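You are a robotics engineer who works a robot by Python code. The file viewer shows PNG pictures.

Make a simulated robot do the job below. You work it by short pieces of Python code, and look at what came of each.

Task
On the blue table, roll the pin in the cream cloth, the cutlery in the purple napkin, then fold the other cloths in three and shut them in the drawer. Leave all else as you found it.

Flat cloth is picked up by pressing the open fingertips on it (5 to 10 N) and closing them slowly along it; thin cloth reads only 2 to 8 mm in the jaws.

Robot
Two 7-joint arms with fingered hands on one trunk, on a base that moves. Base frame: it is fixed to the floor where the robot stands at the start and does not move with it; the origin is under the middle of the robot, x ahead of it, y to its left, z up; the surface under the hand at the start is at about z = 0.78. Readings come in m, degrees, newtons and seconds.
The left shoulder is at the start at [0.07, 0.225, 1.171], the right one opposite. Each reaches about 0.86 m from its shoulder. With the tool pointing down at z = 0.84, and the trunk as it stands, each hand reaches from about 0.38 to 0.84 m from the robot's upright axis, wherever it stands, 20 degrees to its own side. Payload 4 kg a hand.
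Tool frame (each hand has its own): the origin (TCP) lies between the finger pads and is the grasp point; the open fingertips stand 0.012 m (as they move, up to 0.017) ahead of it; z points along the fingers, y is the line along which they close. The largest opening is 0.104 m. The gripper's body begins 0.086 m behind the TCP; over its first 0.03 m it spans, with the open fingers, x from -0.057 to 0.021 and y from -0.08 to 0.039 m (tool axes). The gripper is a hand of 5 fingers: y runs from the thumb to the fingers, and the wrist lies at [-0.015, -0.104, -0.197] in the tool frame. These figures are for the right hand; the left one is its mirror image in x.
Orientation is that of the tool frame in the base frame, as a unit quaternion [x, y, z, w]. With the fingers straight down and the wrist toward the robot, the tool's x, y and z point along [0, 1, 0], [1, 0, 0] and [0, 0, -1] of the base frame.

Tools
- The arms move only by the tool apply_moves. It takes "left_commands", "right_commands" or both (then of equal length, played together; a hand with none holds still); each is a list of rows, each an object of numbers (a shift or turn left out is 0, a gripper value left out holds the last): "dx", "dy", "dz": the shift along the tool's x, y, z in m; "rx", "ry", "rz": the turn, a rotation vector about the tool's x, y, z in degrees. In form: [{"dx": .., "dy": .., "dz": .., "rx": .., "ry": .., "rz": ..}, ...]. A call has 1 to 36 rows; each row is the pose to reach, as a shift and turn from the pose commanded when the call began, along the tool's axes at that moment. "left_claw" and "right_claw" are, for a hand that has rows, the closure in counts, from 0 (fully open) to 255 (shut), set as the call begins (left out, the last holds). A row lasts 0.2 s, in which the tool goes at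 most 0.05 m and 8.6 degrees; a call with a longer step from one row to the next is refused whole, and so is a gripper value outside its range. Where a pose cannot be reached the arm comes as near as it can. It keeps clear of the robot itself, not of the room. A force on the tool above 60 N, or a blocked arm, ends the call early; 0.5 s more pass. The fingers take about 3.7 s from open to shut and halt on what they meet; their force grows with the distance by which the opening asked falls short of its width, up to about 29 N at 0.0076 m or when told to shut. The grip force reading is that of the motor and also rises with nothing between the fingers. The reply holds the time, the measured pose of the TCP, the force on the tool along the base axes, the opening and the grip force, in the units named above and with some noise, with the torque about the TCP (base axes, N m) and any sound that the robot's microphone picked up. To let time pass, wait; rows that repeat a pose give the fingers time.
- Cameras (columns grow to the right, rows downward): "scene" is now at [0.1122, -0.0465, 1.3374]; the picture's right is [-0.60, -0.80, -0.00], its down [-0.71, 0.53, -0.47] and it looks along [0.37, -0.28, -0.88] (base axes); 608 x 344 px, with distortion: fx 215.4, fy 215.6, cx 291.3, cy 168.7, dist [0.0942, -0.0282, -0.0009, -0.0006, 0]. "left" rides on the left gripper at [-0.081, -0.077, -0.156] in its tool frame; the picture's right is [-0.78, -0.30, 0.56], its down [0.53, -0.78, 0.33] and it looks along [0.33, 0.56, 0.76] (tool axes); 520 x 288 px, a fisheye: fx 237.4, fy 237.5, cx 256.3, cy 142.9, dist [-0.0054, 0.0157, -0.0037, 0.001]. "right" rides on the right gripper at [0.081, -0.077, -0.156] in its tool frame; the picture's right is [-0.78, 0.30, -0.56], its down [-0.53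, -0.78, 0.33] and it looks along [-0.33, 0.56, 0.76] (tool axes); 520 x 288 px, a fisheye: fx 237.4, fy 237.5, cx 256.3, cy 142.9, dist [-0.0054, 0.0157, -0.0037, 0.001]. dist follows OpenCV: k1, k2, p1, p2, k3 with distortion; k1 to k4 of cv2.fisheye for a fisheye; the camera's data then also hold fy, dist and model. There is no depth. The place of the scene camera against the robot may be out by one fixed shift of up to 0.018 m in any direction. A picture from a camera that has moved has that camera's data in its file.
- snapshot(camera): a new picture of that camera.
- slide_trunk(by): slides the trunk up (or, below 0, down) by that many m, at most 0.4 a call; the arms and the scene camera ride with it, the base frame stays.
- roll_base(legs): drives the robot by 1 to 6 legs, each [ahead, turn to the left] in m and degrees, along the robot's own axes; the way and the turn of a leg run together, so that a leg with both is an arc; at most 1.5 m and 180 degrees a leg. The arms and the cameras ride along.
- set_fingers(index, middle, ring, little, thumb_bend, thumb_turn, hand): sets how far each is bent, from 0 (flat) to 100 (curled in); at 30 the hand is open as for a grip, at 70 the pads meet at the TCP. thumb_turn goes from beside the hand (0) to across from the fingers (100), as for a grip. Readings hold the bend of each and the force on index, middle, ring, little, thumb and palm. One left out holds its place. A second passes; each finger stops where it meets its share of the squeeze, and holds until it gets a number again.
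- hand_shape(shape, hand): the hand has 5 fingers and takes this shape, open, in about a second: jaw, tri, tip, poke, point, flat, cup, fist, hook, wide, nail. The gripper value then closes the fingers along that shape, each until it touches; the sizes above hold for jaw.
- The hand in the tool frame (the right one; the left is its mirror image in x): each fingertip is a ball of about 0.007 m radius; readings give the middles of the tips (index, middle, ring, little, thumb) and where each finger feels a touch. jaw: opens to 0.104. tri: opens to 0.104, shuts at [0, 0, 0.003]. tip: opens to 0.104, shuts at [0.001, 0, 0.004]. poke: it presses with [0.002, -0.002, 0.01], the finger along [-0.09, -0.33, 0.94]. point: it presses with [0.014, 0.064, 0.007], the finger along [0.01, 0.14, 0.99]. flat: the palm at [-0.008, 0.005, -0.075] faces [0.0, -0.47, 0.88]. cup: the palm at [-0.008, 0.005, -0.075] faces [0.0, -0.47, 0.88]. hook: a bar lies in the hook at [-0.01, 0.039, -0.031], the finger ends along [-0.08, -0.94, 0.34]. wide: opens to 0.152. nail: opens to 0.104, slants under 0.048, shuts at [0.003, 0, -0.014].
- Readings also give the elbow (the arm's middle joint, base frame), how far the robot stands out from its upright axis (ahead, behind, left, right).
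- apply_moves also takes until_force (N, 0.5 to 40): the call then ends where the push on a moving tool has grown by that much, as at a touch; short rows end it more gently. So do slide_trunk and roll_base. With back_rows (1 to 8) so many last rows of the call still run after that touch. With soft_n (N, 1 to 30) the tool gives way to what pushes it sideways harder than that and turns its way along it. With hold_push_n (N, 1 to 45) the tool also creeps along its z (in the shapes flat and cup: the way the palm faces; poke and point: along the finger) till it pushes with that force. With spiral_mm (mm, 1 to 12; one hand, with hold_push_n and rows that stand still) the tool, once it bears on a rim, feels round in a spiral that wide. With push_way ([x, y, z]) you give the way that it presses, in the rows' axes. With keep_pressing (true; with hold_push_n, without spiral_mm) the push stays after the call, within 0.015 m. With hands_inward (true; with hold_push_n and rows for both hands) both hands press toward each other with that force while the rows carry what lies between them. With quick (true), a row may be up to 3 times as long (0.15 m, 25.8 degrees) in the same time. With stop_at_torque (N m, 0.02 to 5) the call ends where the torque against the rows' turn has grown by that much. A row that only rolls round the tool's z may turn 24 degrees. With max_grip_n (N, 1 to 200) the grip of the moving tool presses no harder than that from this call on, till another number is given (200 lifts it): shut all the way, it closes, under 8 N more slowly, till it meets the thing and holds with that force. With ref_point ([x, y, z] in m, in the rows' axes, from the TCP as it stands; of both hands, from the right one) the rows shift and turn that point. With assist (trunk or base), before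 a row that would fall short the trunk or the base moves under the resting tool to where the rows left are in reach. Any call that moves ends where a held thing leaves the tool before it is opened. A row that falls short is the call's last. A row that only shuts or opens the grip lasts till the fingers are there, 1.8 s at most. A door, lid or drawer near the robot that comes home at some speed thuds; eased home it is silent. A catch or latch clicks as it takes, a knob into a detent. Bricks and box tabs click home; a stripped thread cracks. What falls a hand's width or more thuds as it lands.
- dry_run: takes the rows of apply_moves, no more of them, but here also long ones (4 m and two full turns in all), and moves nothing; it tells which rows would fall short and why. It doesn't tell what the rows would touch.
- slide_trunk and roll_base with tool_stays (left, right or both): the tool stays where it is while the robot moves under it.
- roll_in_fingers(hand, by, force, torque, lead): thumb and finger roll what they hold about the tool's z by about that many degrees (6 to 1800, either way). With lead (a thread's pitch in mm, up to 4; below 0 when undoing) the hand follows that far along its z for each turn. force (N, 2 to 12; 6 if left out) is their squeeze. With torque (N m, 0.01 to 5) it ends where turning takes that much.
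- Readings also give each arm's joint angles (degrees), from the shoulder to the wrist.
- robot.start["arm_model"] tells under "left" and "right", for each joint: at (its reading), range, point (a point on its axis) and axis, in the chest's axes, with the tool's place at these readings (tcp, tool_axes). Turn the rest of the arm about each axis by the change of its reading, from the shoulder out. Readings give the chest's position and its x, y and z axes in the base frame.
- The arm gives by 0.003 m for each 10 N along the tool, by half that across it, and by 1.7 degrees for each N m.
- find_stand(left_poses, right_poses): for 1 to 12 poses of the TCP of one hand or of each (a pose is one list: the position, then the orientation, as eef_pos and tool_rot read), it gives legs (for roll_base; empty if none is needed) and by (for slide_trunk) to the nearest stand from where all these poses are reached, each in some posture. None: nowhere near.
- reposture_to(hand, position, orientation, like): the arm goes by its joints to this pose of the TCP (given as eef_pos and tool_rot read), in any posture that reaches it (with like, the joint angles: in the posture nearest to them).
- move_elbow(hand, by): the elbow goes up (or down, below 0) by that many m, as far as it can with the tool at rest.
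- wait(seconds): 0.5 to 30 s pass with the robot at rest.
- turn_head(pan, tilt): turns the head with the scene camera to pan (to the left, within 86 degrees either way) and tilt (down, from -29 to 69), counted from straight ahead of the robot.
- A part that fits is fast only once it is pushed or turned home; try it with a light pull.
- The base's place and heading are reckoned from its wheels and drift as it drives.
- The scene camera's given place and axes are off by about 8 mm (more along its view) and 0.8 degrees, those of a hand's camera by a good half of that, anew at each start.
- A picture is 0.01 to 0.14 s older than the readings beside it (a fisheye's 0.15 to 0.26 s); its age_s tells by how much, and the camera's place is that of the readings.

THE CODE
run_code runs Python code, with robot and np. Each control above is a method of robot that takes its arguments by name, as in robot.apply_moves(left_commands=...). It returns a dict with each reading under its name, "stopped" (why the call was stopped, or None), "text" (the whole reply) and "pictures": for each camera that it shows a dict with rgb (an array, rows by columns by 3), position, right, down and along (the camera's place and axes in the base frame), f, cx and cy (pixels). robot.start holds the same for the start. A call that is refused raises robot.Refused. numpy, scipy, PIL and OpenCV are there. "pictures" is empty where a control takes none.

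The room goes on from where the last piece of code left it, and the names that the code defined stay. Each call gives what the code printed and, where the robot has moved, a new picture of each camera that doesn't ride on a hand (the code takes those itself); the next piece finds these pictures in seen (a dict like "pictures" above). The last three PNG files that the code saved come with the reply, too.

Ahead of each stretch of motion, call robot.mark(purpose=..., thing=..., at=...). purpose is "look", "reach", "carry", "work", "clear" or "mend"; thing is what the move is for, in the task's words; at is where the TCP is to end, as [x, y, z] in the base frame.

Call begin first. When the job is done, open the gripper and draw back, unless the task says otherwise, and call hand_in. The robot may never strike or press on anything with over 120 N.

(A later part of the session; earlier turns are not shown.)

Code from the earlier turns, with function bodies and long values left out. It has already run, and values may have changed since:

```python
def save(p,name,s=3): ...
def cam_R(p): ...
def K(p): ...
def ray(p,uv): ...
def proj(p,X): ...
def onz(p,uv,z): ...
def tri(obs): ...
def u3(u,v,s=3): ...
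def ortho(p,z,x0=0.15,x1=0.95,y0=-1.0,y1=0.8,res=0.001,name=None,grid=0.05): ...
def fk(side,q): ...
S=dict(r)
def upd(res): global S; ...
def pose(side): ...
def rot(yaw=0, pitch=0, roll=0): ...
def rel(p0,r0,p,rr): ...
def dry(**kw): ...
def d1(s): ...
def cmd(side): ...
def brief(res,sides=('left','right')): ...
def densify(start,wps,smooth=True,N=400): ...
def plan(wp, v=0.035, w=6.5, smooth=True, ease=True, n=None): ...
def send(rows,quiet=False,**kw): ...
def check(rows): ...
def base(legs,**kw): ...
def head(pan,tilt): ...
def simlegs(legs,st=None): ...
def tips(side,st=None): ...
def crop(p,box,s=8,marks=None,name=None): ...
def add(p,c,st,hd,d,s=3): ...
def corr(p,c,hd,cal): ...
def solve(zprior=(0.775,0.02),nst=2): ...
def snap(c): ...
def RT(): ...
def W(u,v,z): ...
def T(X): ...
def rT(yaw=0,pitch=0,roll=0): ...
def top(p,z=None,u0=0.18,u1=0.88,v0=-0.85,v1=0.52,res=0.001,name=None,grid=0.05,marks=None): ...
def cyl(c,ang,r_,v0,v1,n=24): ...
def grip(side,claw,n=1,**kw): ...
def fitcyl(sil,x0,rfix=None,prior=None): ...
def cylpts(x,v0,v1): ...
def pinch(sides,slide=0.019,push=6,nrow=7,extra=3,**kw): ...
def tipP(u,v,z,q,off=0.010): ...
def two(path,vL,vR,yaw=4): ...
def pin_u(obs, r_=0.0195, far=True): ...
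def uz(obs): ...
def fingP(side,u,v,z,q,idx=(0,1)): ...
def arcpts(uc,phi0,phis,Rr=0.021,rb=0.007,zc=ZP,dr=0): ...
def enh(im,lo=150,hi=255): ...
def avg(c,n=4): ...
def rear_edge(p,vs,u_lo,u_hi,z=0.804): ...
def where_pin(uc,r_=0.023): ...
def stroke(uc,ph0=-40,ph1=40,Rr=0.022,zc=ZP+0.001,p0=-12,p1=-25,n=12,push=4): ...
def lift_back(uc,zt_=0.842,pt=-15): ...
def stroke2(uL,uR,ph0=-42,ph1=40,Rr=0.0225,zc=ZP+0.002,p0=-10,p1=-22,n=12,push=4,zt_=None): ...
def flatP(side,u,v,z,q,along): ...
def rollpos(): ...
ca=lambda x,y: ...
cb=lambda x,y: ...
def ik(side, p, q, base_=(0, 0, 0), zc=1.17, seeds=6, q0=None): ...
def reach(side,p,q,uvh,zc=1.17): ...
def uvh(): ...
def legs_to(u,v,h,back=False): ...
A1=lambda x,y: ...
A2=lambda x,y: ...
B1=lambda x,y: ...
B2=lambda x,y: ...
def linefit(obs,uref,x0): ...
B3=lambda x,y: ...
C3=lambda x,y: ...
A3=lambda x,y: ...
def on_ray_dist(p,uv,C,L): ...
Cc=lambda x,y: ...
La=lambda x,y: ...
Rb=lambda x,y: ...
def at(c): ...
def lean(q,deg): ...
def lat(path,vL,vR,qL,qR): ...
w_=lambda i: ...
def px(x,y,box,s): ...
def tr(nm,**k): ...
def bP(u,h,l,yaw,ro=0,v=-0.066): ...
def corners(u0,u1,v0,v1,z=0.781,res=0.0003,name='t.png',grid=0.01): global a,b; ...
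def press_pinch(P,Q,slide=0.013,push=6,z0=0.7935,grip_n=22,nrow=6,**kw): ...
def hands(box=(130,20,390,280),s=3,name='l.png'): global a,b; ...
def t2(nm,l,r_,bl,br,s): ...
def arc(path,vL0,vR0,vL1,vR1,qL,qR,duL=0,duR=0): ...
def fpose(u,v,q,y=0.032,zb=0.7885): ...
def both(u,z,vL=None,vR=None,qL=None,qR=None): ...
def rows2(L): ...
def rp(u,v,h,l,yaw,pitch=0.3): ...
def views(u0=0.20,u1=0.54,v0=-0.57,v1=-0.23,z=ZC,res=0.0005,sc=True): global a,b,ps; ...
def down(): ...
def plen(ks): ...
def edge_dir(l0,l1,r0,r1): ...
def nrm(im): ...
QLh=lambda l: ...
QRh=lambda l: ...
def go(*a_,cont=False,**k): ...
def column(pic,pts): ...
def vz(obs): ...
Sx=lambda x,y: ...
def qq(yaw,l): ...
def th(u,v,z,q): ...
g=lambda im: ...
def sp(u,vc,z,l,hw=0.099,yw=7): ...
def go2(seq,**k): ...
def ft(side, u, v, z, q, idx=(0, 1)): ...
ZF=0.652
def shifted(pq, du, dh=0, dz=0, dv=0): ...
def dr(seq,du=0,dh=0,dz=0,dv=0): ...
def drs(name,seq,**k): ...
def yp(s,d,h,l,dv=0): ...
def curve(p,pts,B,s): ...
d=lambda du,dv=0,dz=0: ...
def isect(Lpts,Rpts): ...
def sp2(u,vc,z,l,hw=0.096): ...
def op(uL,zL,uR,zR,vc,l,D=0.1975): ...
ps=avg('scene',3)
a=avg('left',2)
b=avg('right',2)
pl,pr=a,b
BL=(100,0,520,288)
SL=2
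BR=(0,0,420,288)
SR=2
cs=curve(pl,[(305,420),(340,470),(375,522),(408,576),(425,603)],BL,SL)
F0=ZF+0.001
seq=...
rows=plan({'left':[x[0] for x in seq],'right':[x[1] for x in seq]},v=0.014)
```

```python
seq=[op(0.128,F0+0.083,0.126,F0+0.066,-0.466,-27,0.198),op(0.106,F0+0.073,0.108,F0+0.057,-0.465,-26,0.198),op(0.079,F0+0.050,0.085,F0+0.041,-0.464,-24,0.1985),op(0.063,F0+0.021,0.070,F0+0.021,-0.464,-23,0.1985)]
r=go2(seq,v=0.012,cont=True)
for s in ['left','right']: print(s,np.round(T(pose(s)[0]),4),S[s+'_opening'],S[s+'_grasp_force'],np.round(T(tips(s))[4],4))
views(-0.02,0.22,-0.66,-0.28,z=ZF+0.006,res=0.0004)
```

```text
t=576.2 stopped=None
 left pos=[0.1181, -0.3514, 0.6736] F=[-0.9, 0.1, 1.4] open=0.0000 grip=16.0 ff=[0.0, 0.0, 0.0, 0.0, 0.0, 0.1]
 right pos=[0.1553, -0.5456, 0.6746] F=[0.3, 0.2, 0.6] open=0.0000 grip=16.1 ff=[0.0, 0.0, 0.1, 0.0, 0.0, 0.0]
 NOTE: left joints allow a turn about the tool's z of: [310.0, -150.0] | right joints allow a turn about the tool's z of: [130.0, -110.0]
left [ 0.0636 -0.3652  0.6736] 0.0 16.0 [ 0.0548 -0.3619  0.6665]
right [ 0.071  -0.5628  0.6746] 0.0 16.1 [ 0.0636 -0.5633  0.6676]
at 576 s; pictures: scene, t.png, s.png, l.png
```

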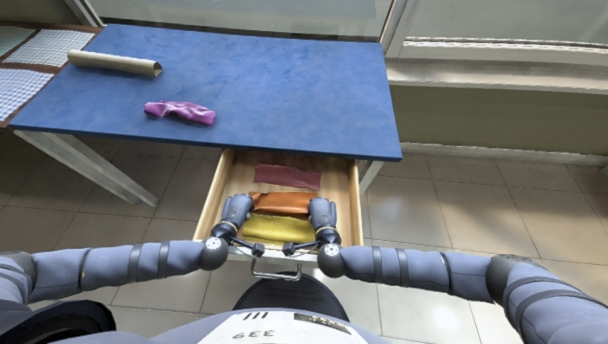

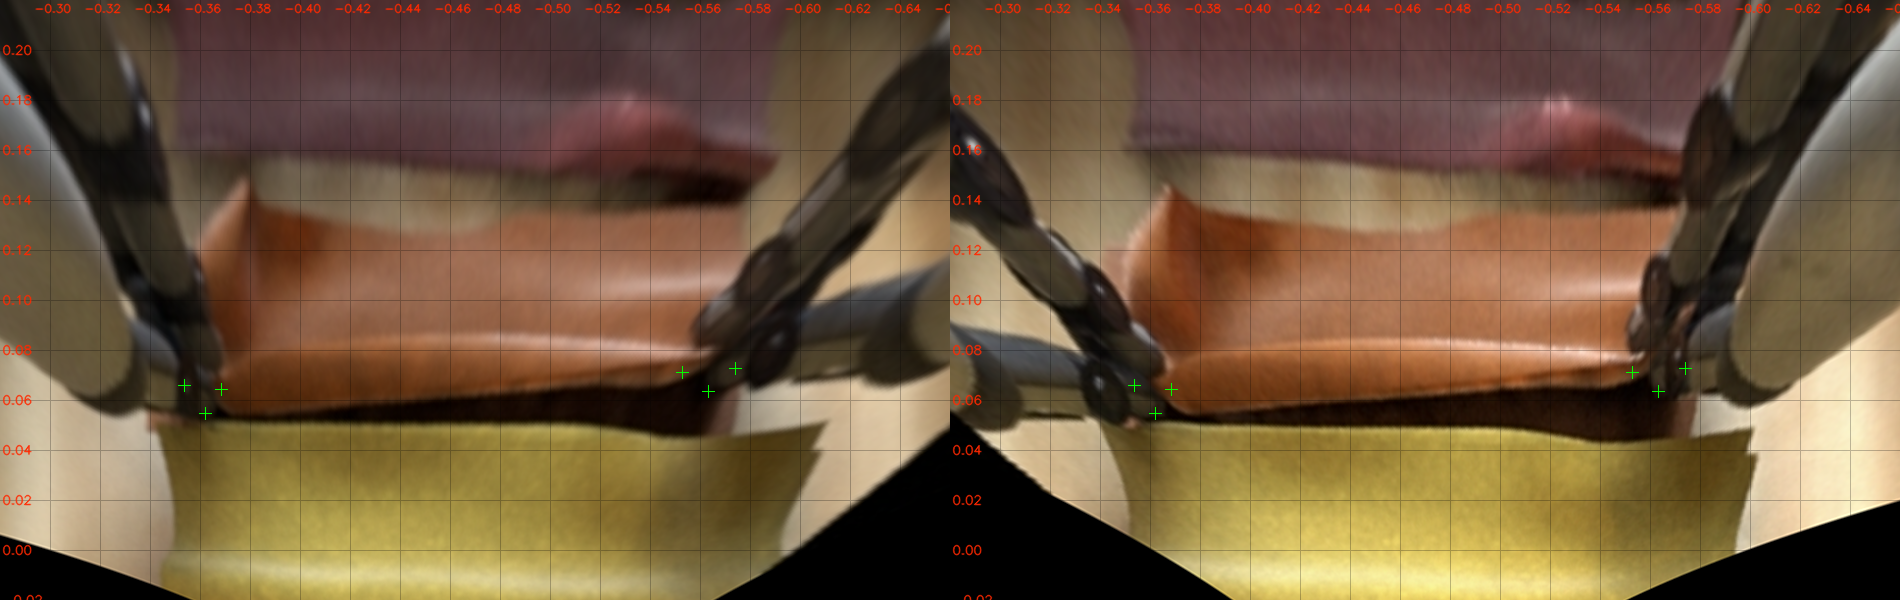

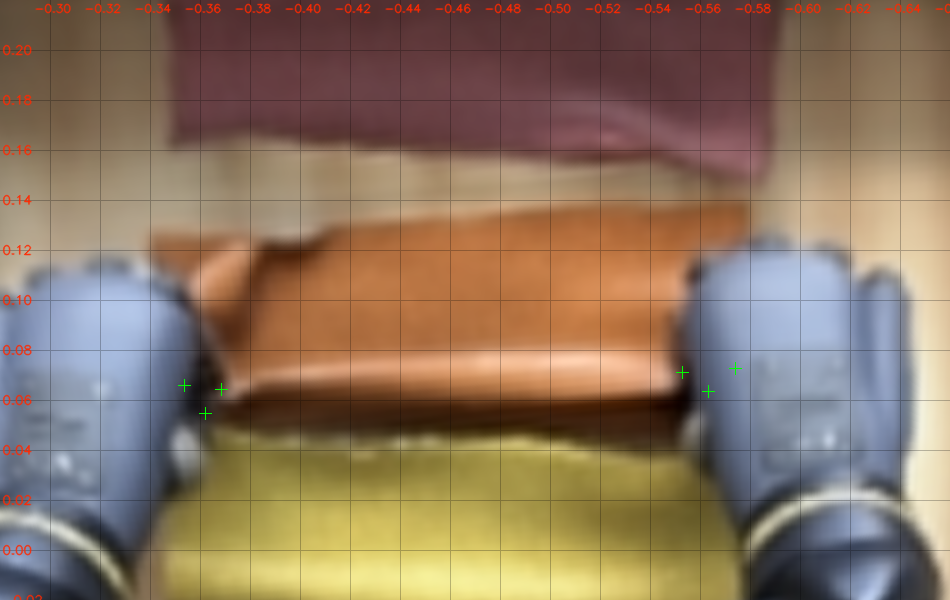

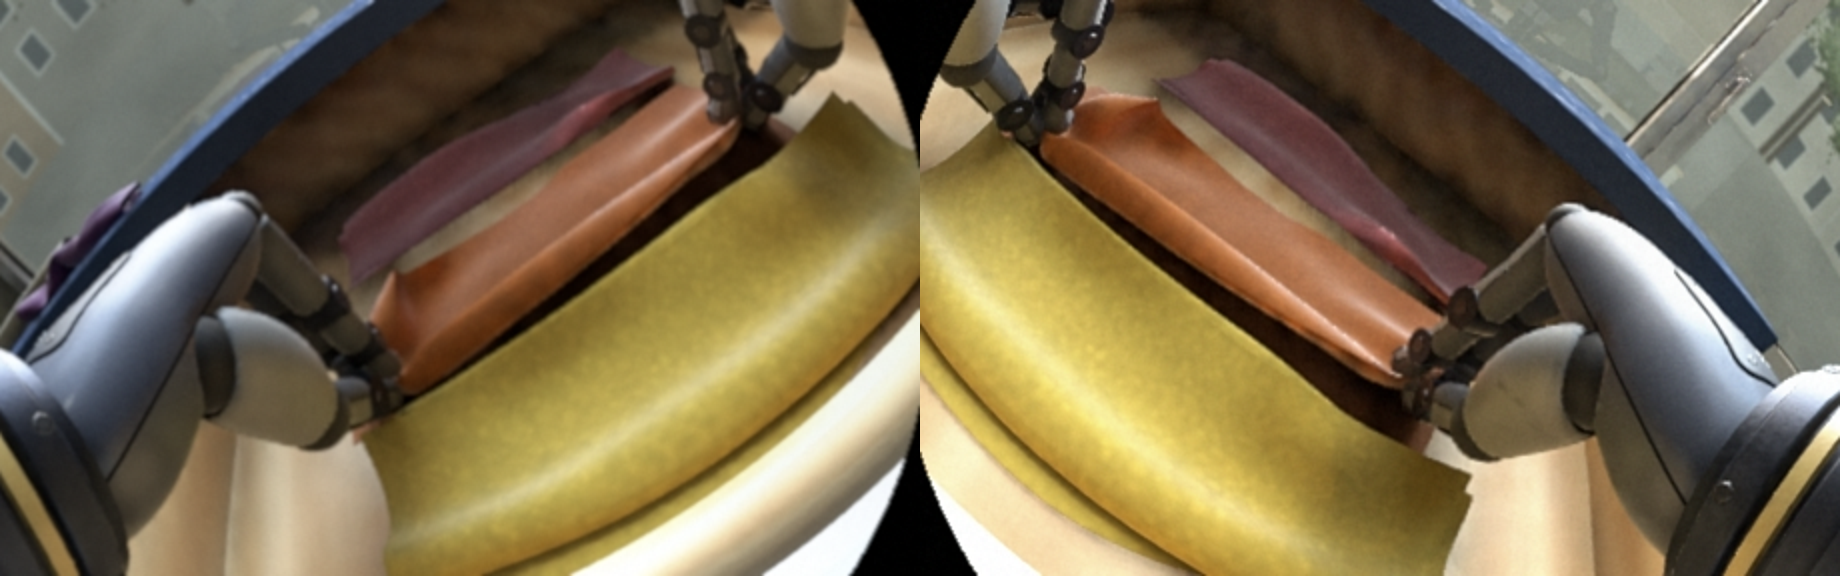

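```python
robot.mark(purpose='clear',thing='orange cloth',at=list(map(float,W(0.06,-0.565,0.70))))
r=go2([op(0.066,F0+0.027,0.070,F0+0.028,-0.464,-21,0.1985),op(0.065,F0+0.034,0.067,F0+0.035,-0.464,-17,0.1985)],n=5,left_claw=188,right_claw=188,cont=True,ease=False,quiet=True)
r=go2([op(0.058,F0+0.052,0.060,F0+0.052,-0.464,-4,0.1985)],n=4,cont=True)
for s in ['left','right']: print(s,S[s+'_opening'],np.round(T(tips(s))[[0,1,4]],4))
views(-0.06,0.26,-0.66,-0.28,z=ZF+0.006,res=0.0004)
```

```text
t=579.0 stopped=None
 left pos=[0.1126, -0.3517, 0.7049] F=[-0.1, 0.4, 0.6] open=0.0263 grip=0.0 ff=[0.1, 0.0, 0.1, 0.1, 0.0, 0.0]
 right pos=[0.1453, -0.5474, 0.7049] F=[0.6, -1.0, -1.0] open=0.0266 grip=0.0 ff=[0.1, 0.1, 0.0, 0.0, 0.0, 0.1]
 NOTE: left joints allow a turn about the tool's z of: [80.0, -100.0] | right joints allow a turn about the tool's z of: [60.0, -90.0]
left 0.0263 [[ 0.0782 -0.3749  0.7036]
 [ 0.0808 -0.3589  0.7016]
 [ 0.0361 -0.3627  0.7005]]
right 0.0266 [[ 0.0816 -0.5518  0.7032]
 [ 0.0824 -0.5701  0.7006]
 [ 0.0396 -0.5647  0.7004]]
at 579 s; pictures: scene, t.png, s.png, l.png
```

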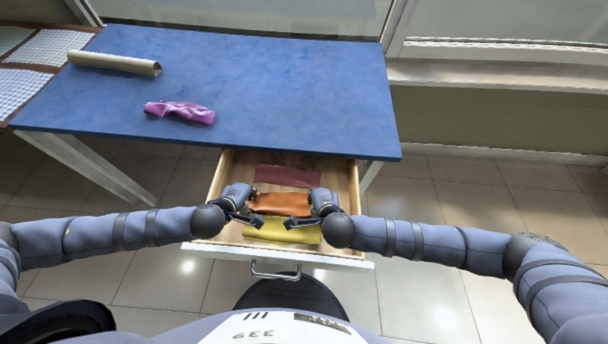

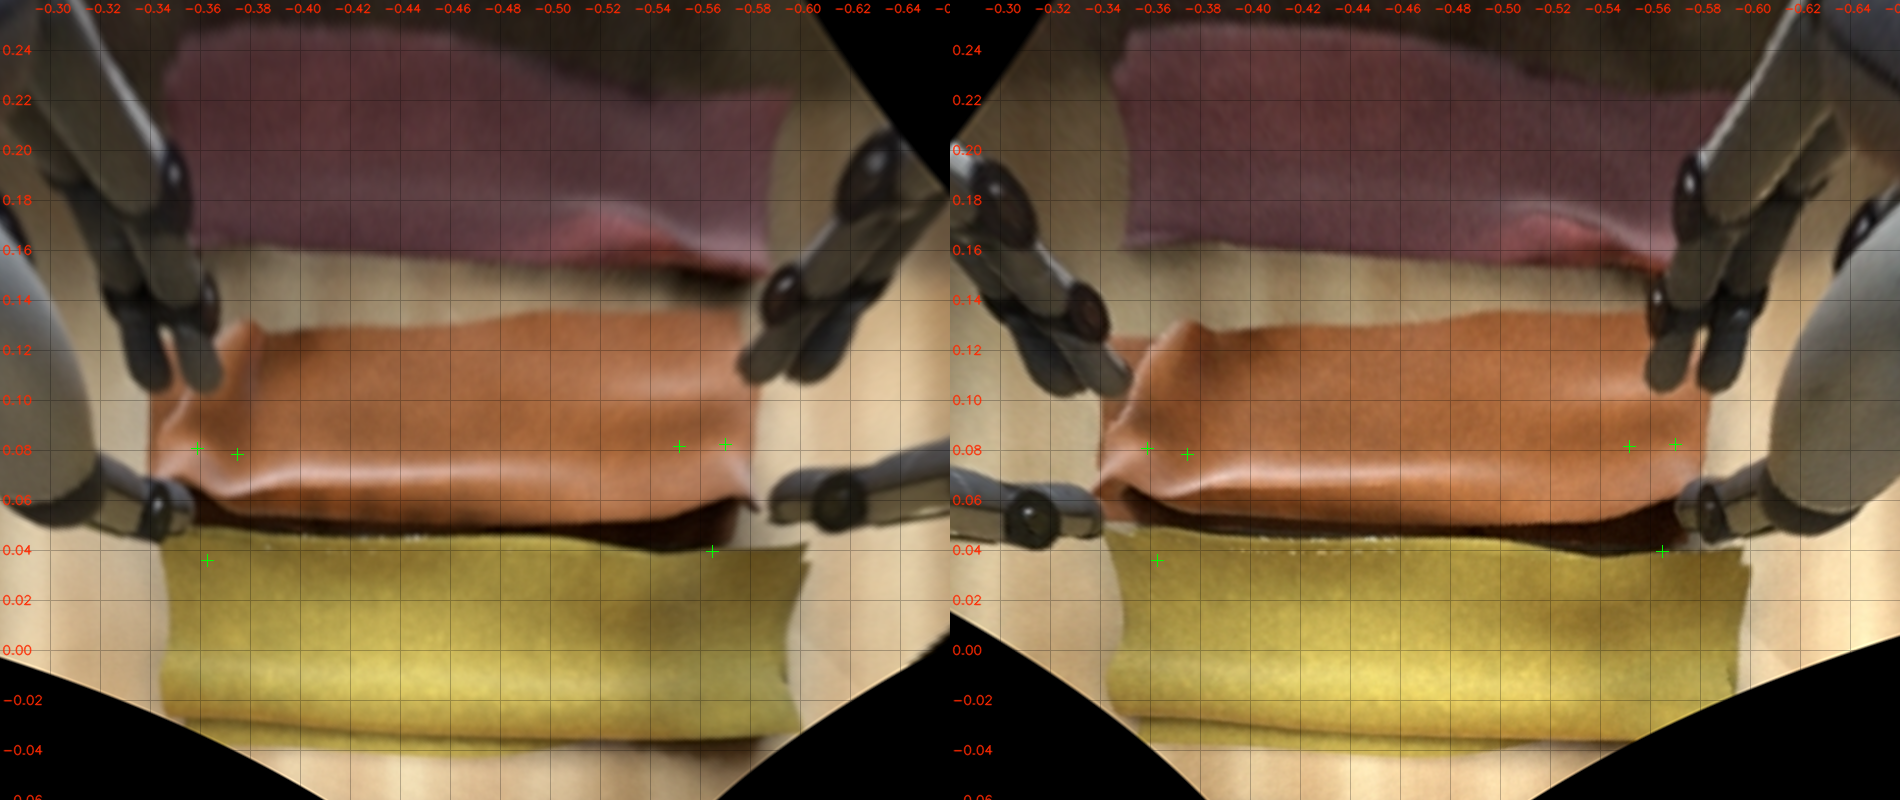

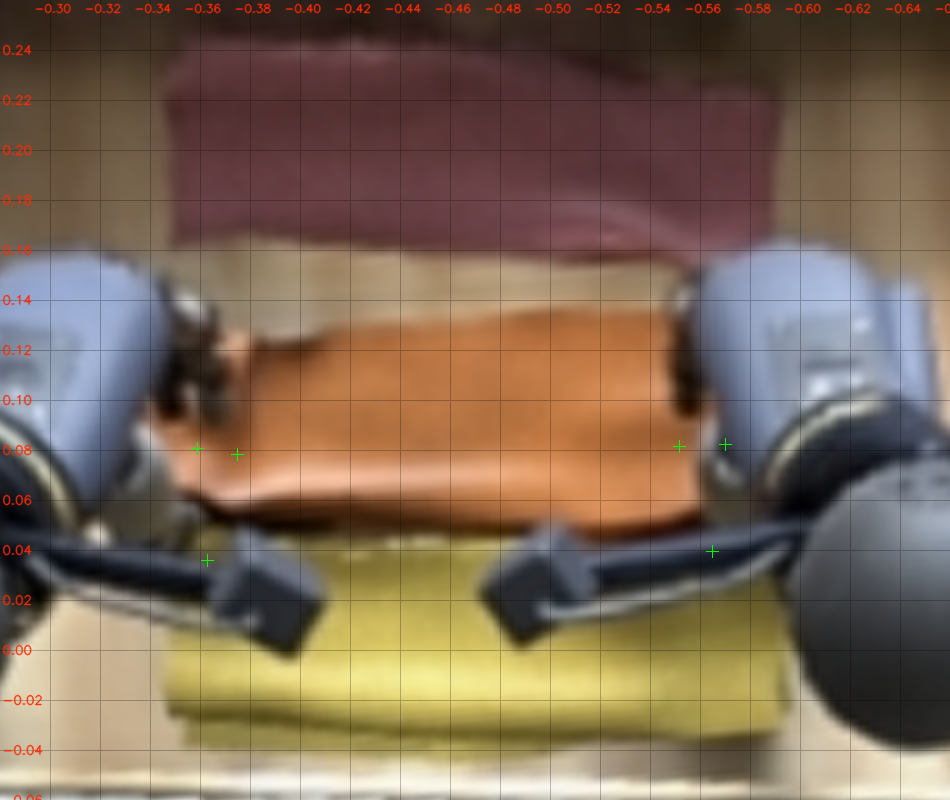

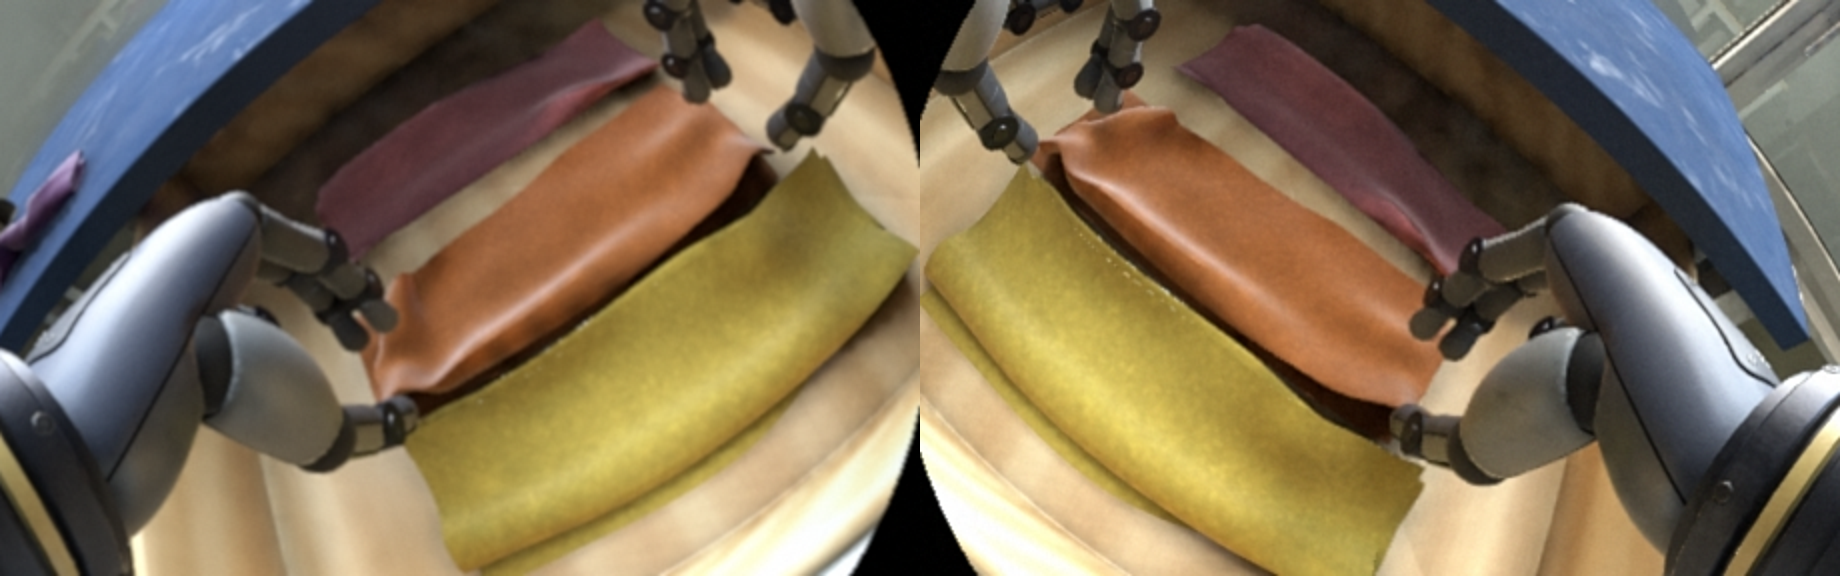

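```python
QP=qq(12,-62); vP=-0.615
Rw=[(W(0.060,-0.570,0.760),qq(7,-16)),(W(0.035,-0.590,0.800),qq(10,-40)),(W(-0.04,-0.608,0.805),qq(12,-57)),(W(-0.115,vP,0.785),QP),(W(-0.135,vP,0.735),QP),(W(-0.122,vP,0.695),QP)]
Lw=[(W(0.062,-0.360,0.760),qq(-7,-12)),(W(0.075,-0.335,0.805),qq(-8,-24)),(W(0.088,-0.29,0.84),qq(-8,-33)),(W(0.098,-0.245,0.862),qq(-8,-38)),(W(0.10,-0.215,0.872),qq(-8,-40)),(W(0.10,-0.20,0.875),qq(-8,-40))]
rows=plan({'left':Lw,'right':Rw},v=0.03,w=7); print(len(rows['right']),check(rows)[:600])
a_={'right_commands':[rel(*cmd('right'),*x) for x in Rw+[(W(u_,vP,0.695),QP) for u_ in (-0.05,0.05,0.15,0.226)]]}
print(robot.dry_run(**a_)['text'][:500])
# clearance of the hand's underside over the panel along the path
for p,q in rows['right']:
    pts=T(np.array([p+q.apply(x) for x in [[0,0,0.011],[0,-0.035,-0.005],[0,-0.06,-0.05],[0,-0.085,-0.10],[-0.015,-0.14,-0.197],[0.081,-0.10,-0.156]]]))
    near=[(round(x[0],3),round(x[2],3)) for x in pts if -0.11<x[0]<-0.05 and x[2]<0.775]
    if near: print(np.round(T(p),3),near)
```

```text
16 every row is in reach
left fingertips at the last pose, as now bent (base frame): [[0.148, -0.191, 0.885], [0.148, -0.175, 0.885], [0.088, -0.159, 0.913], [0.083, -0.148, 0.917], [0.115, -0.183, 0.858]]
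right fingertips at the last pose, as now bent (base frame): [[-0.018, -0.613, 0.711], [-0.011, -0.63, 0.711], [-0.067, -0.668, 0.714], [-0.069, -0.68, 0.717], [-0.034, -0.629, 0.675]]
every row is in reach
right fingertips at the last pose, as now bent (base frame): [[0.326, -0.561, 0.711], [0.333, -0.578, 0.711], [0.277, -0.616, 0.714], [0.275, -0.628, 0.716], [0.31, -0.576, 0.674]]
[-0.07  -0.612  0.802] [(np.float64(-0.092), np.float64(0.774))]
at 579 s; pictures: scene
```

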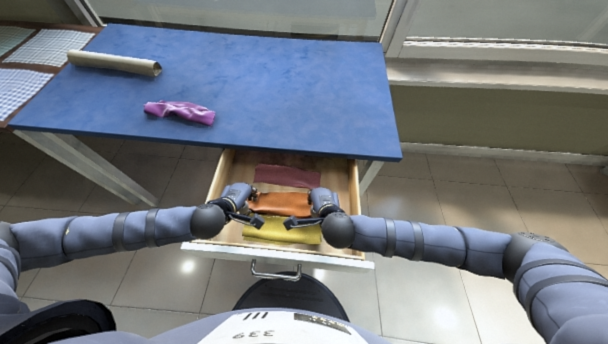

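```python
robot.mark(purpose='reach',thing='drawer',at=list(map(float,Rw[-1][0])))
r=send(rows,left_claw=0,right_claw=240)
print(np.round(T(tips('right'))[[0,1,4]],4),r['stopped'])
ps=avg('scene',6); b=avg('right',2)
top(ps,z=0.66,u0=-0.14,u1=0.32,v0=-0.76,v1=-0.20,res=0.0005,grid=0.02,name='s.png')
crop(b,(0,0,520,288),2,name='l.png')
```

```text
t=582.8 stopped=None
 left pos=[0.1297, -0.1825, 0.8741] F=[-0.6, 1.0, 2.4] open=0.0947 grip=0.1 ff=[0.0, 0.1, 0.0, 0.1, 0.0, 0.1]
 right pos=[-0.0263, -0.6259, 0.6944] F=[-1.4, 2.2, -1.9] open=0.0049 grip=0.0 ff=[0.0, 0.0, 0.0, 0.0, 0.1, 0.0]
 NOTE: left joints allow a turn about the tool's z of: [50.0, -120.0] | right joints allow a turn about the tool's z of: [70.0, -210.0]
[[-0.1144 -0.6036  0.7018]
 [-0.1104 -0.6212  0.7016]
 [-0.1232 -0.6151  0.6828]] None
at 583 s; pictures: scene, s.png, l.png
```

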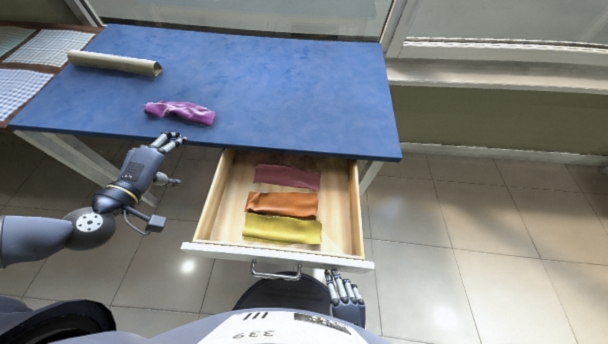

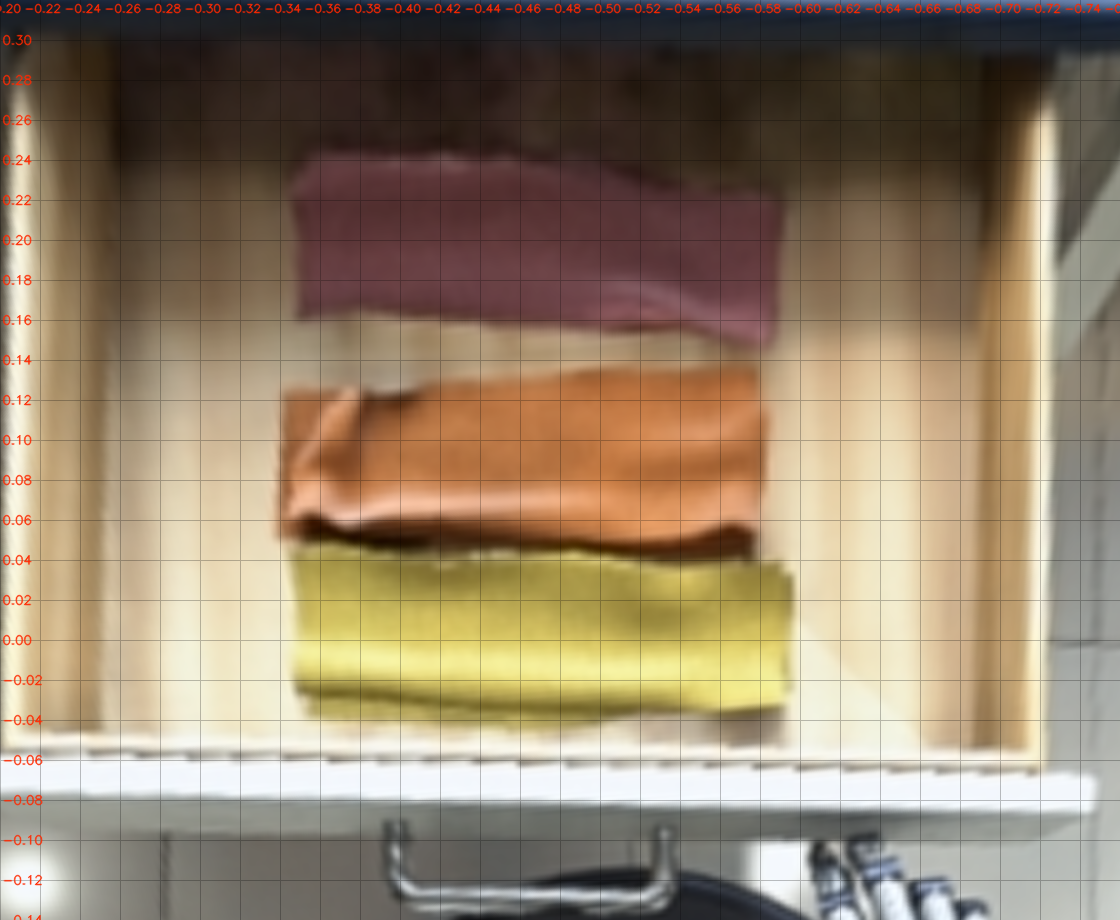

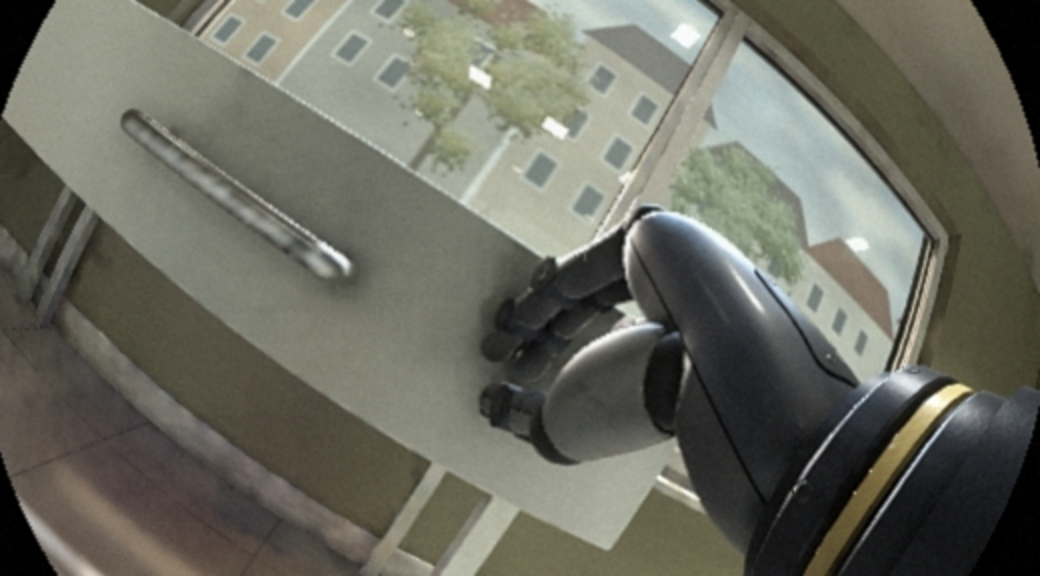

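```python
print(pose('right'), cmd('right'))
print(vP, QP)
print(T(pose('right')[0]))
```

```text
(array([-0.0263, -0.6259,  0.6944]), Rotation.from_matrix(array([[-0.352 ,  0.4402,  0.826 ],
                            [ 0.936 ,  0.1658,  0.3105],
                            [-0.0003,  0.8824, -0.4704]]))) (array([-0.0276, -0.6264,  0.695 ]), Rotation.from_matrix(array([[-0.3535,  0.4392,  0.8259],
                            [ 0.9354,  0.1659,  0.3121],
                            [ 0.    ,  0.8829, -0.4695]])))
-0.615 Rotation.from_matrix(array([[-0.3535,  0.4392,  0.8259],
                            [ 0.9354,  0.1659,  0.3121],
                            [ 0.    ,  0.8829, -0.4695]]))
[-0.1207 -0.6147  0.6944]
at 583 s; pictures: none, as the robot has not moved
```

```python
from PIL import Image
ps=[]
for c in ('scene','right','left'):
    p=robot.snapshot(camera=c)['pictures'][c]
    im=Image.fromarray(p['rgb']); im=im.resize((im.width*2,im.height*2),Image.LANCZOS); im.save(f'pre_{c}.png')
print(S['right_wrist_force'])
```

```text
[-1.4, 2.2, -1.9]
at 586 s; pictures: pre_scene.png, pre_right.png, pre_left.png
```

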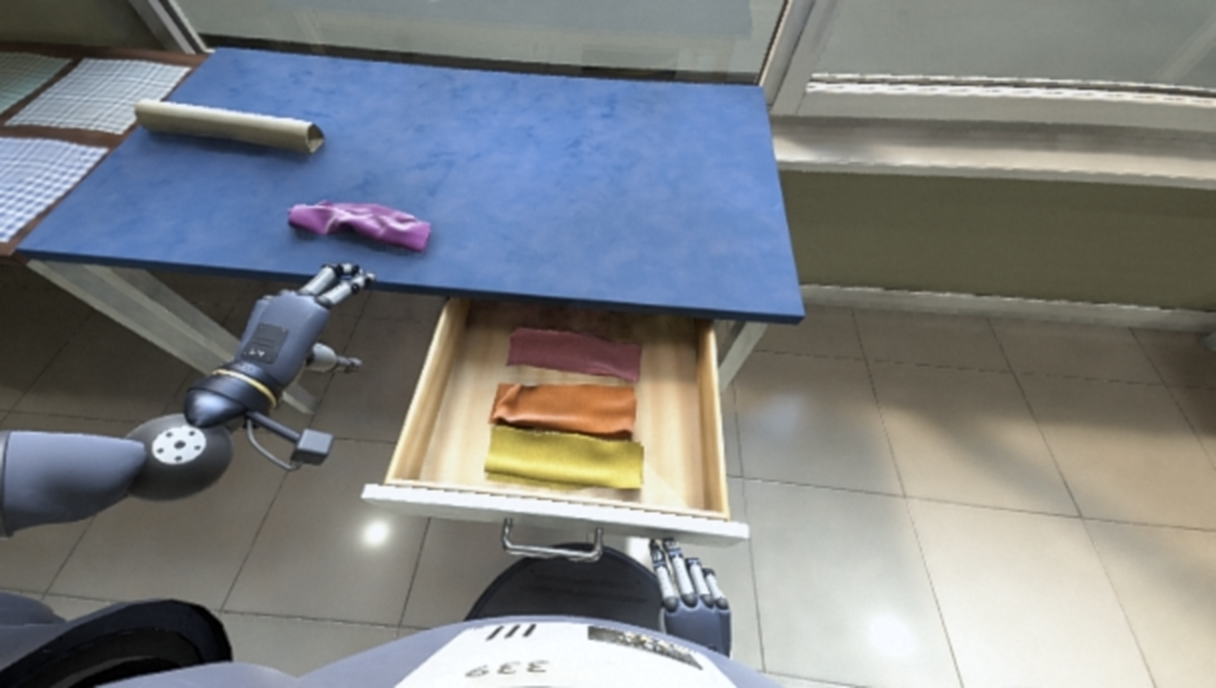

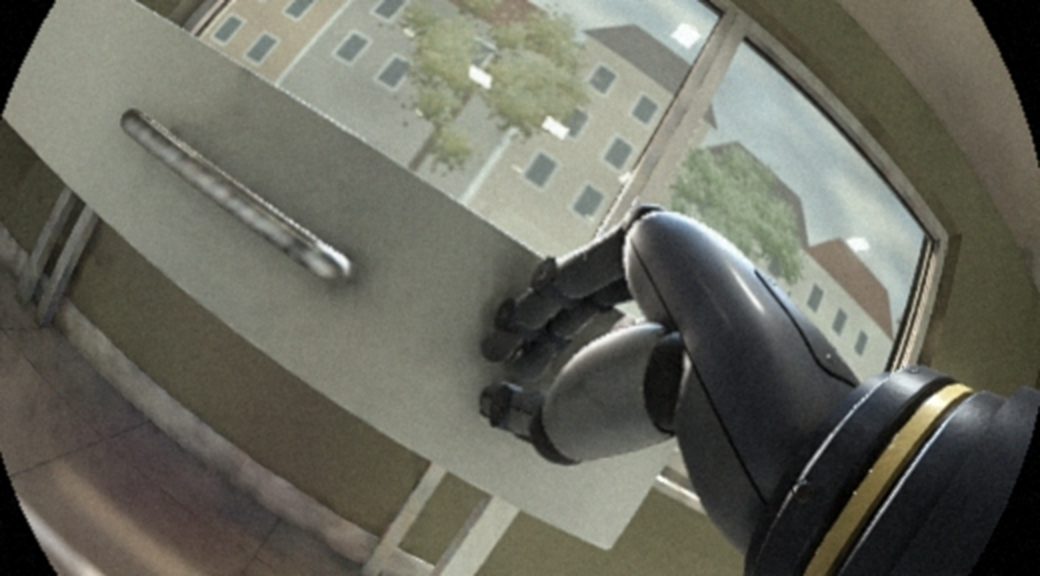

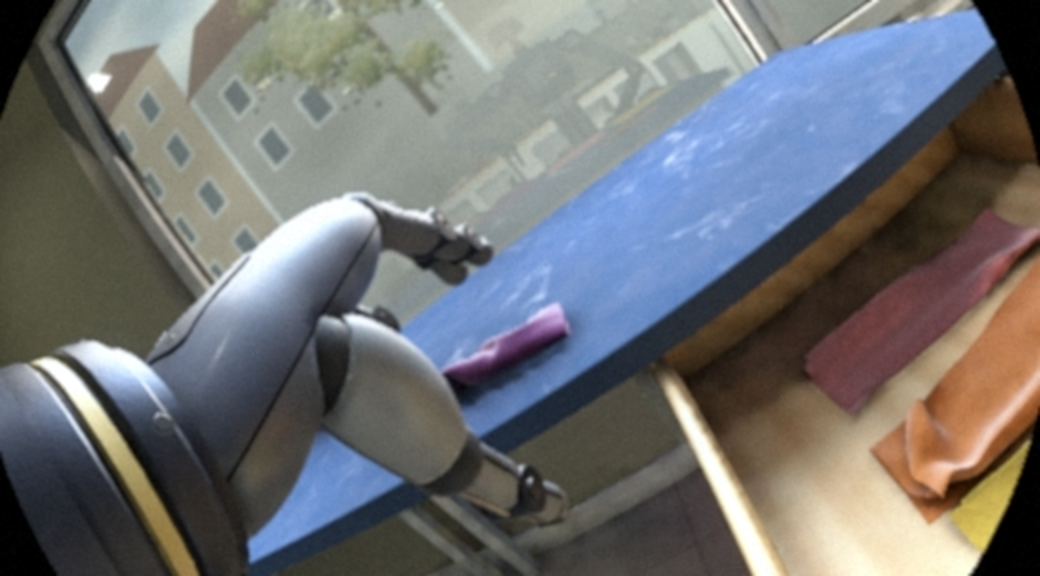

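```python
robot.mark(purpose='work',thing='drawer',at=[float(x) for x in W(0.221,vP-0.003,0.695)])
steps=[0.004,0.005,0.005,0.008,0.013,0.018]+[0.022]*10+[0.018,0.013,0.008,0.005]
us=-0.122+np.cumsum(steps); print(us[-1])
rows={'right':[(W(u,vP-0.003*(u+0.122)/0.33,0.695),QP) for u in us]}
print(check(rows))
r=send(rows)
print(T(pose('right')[0]), S['right_wrist_force'], r['stopped'])
print([T(x).round(3) for x in tips('right')])
p=robot.snapshot(camera='right')['pictures']['right']
im=Image.fromarray(p['rgb']); im.resize((im.width*2,im.height*2),Image.LANCZOS).save('push_right.png')
```

```text
0.195
every row is in reach
right fingertips at the last pose, as now bent (base frame): [[0.291, -0.57, 0.701], [0.298, -0.587, 0.701], [0.246, -0.623, 0.715], [0.245, -0.637, 0.716], [0.284, -0.582, 0.683]]
t=590.6 stopped=None
 right pos=[0.2866, -0.5813, 0.6948] F=[-4.6, 0.4, -2.6] open=0.0054 grip=0.0 ff=[0.0, 2.6, 0.0, 0.0, 0.0, 0.1]
 NOTE: right joints allow a turn about the tool's z of: [160.0, -100.0]
[ 0.1954 -0.618   0.6948] [-4.6, 0.4, -2.6] None
[array([ 0.202, -0.607,  0.702]), array([ 0.206, -0.624,  0.702]), array([ 0.149, -0.653,  0.715]), array([ 0.146, -0.666,  0.717]), array([ 0.193, -0.618,  0.683])]
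at 591 s; pictures: scene, push_right.png
```

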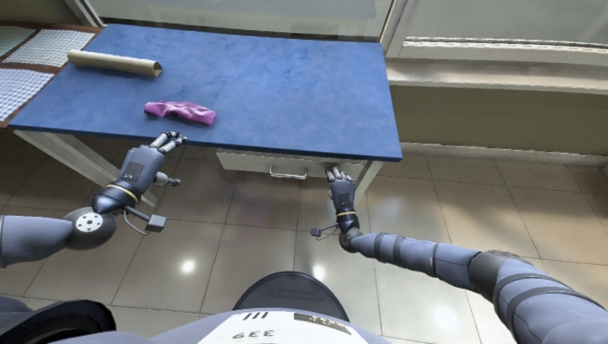

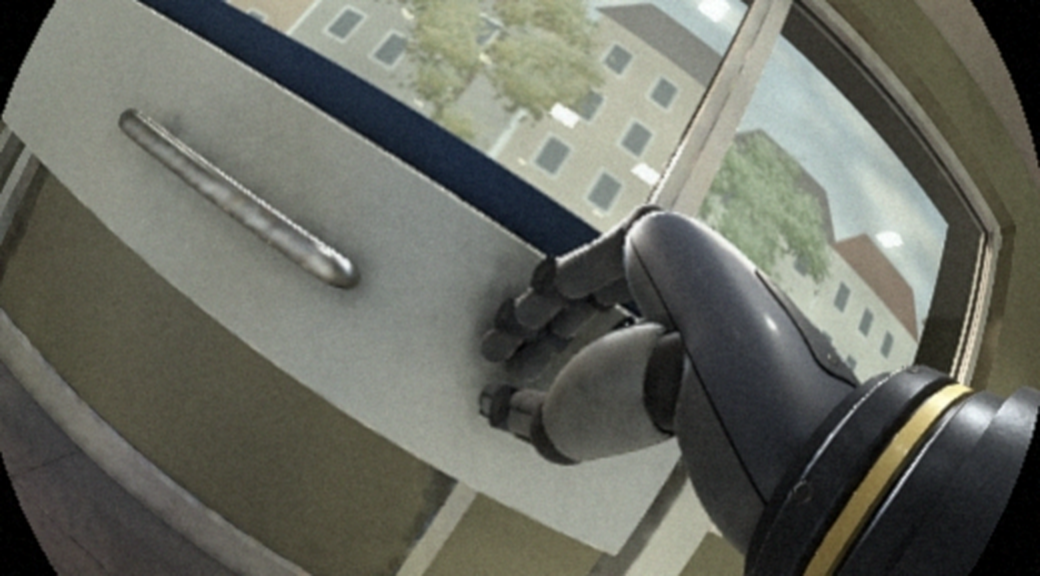

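```python
us=np.arange(0.198,0.2325,0.003)
rows={'right':[(W(u,vP-0.003,0.695),QP) for u in us]}
print(check(rows))
r=send(rows,until_force=7)
print(r['text'][:900])
print(T(pose('right')[0]), S['right_wrist_force'], r['stopped'])
print([T(x).round(3) for x in tips('right')])
p=robot.snapshot(camera='right')['pictures']['right']
im=Image.fromarray(p['rgb']); im.resize((im.width*2,im.height*2),Image.LANCZOS).save('push_right.png')
p=robot.snapshot(camera='left')['pictures']['left']
im=Image.fromarray(p['rgb']); im.resize((im.width*2,im.height*2),Image.LANCZOS).save('push_left.png')
```

```text
every row is in reach
right fingertips at the last pose, as now bent (base frame): [[0.327, -0.565, 0.701], [0.333, -0.582, 0.701], [0.282, -0.618, 0.714], [0.281, -0.631, 0.716], [0.32, -0.577, 0.683]]
t=595.3 stopped=stopped in row 11 (right hand): the force on the tool changed by as much as was asked; the commanded pose now lies on the row's line, as far along as the tool got
 right pos=[0.3082, -0.5779, 0.6946] F=[-5.4, -0.4, -2.5] open=0.0050 grip=0.0 ff=[0.0, 5.2, 0.0, 0.0, 0.0, 0.1]
 NOTE: right joints allow a turn about the tool's z of: [160.0, -100.0] | heard: thud | stopped in row 11 (right hand): the force on the tool changed by as much as was asked; the commanded pose now lies on the row's line, as far along as the tool got
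time_s: 595.3
left_eef_pos: [0.1293, -0.1829, 0.8745]
left_tool_rot: [0.663, 0.668, 0.242, 0.239]
left_wrist_force: [-2.1, -1.2, 2.4]
left_moment: [0.43, 0.19, 0.07]
left_opening: 0.0947
left_grasp_force: 0.0
left_shape: tri
left_bend: [31.0, 30.0, 95.0, 96.0, 35.0, 98.0]
left_finger forces: [0.0, 0.1, 0.0, 0.0, 0.0, 0.1]
left_fingertips: [[-0.009, 0.0596, 0.0031], [0.008, 0.0587, 0.0043], [0.0238, -0.0072, -0.0562], [0.0358, -0.0079, -0.0626], [0.0007, -0.0595, 0.0014]]
left_joint angles: [21.8, 89.9, -74.9, 132.4, -56.5, -49.2, 126.4]
left_elbow: [-0.249, 0.002, 1.153]
right_eef_pos: [0.3082, -0.5779, 0.6946]
right_tool_rot: [0.488, 0.705, 0.423, 0.293]
right_wrist_force: [-5.4, -0.4, -2.5]
right_moment: [0.42, 0.13, -0.72]
right_opening: 0.005
right_grasp_force: 0.0
right_shape: tri
right_bend: [67.0, 68.0, 95.0, 96.0, 68.0, 100.0]
right_finger forces: [0.0, 5.2, 0.0, 0.0, 0.0, 0.1]
r
[ 0.2172 -0.6179  0.6946] [-5.4, -0.4, -2.5] stopped in row 11 (right hand): the force on the tool changed by as much as was asked; the commanded pose now lies on the row's line, as far along as the tool got
[array([ 0.224, -0.607,  0.702]), array([ 0.226, -0.625,  0.7  ]), array([ 0.171, -0.653,  0.715]), array([ 0.168, -0.666,  0.717]), array([ 0.215, -0.618,  0.683])]
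at 596 s; pictures: scene, push_right.png, push_left.png
```

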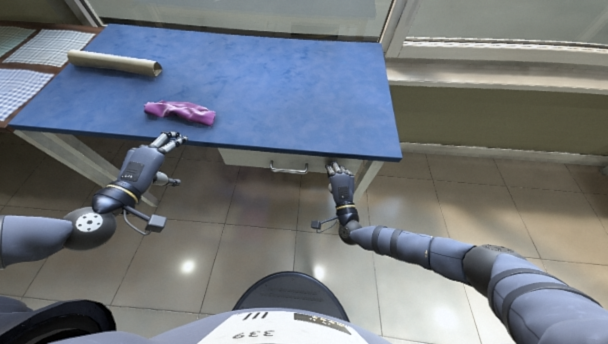

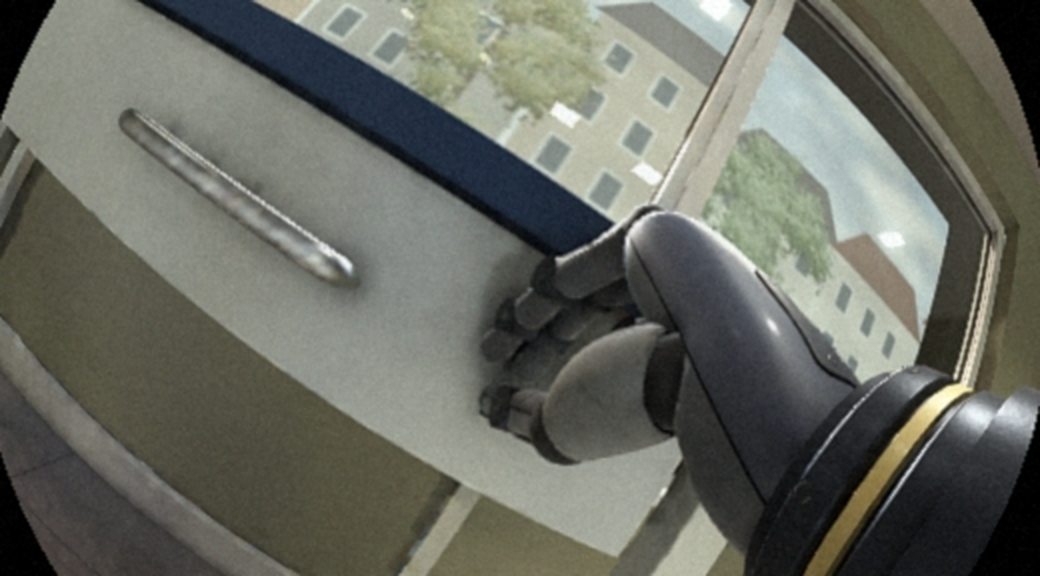

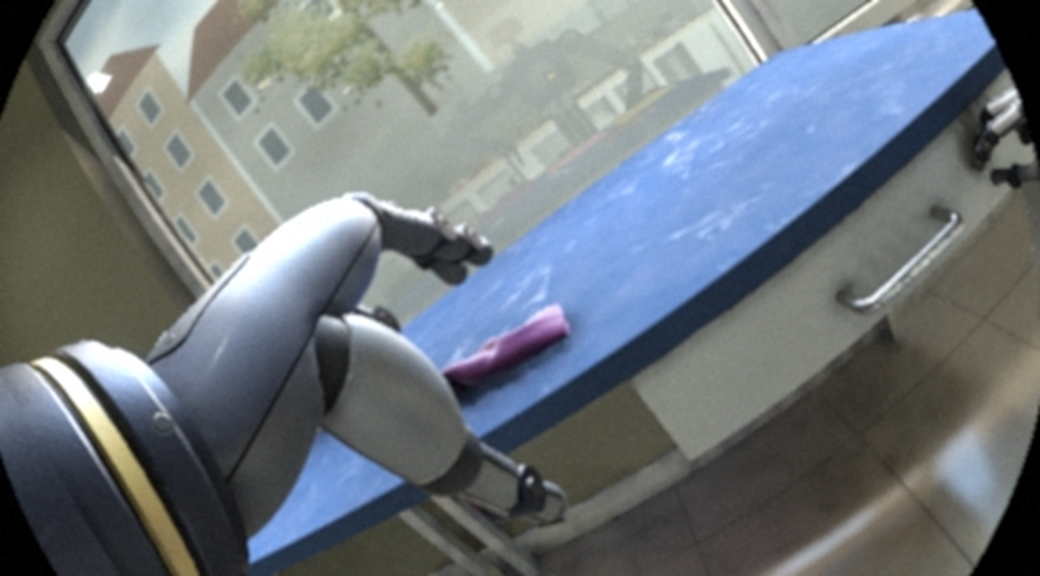

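```python
print({k:v for k,v in S.items() if 'touch' in k})
robot.mark(purpose='clear',thing='drawer',at=[float(x) for x in W(0.08,vP-0.003,0.72)])
r=go(right=[(W(0.15,vP-0.003,0.70),QP),(W(0.08,vP-0.003,0.72),QP)],v=0.022,right_claw=0,hold=2)
print(T(pose('right')[0]),S['right_opening'])
for c in ('scene','right','left'):
    p=robot.snapshot(camera=c)['pictures'][c]
    im=Image.fromarray(p['rgb']); im=im.resize((im.width*2,im.height*2),Image.LANCZOS); im.save(f'end_{c}.png')
```

```text
{'left_touch': [None, None, None, None, [0.0015, -0.0149, 0.0121]], 'right_touch': [None, [-0.0129, 0.0149, 0.009], None, None, None]}
t=598.0 stopped=None
 right pos=[0.1728, -0.5997, 0.72] F=[0.3, 2.1, -3.4] open=0.0959 grip=0.0 ff=[0.0, 0.0, 0.1, 0.0, 0.0, 0.0]
 NOTE: right joints allow a turn about the tool's z of: [160.0, -270.0]
[ 0.0801 -0.6189  0.72  ] 0.0959
at 599 s; pictures: scene, end_scene.png, end_right.png, end_left.png
```

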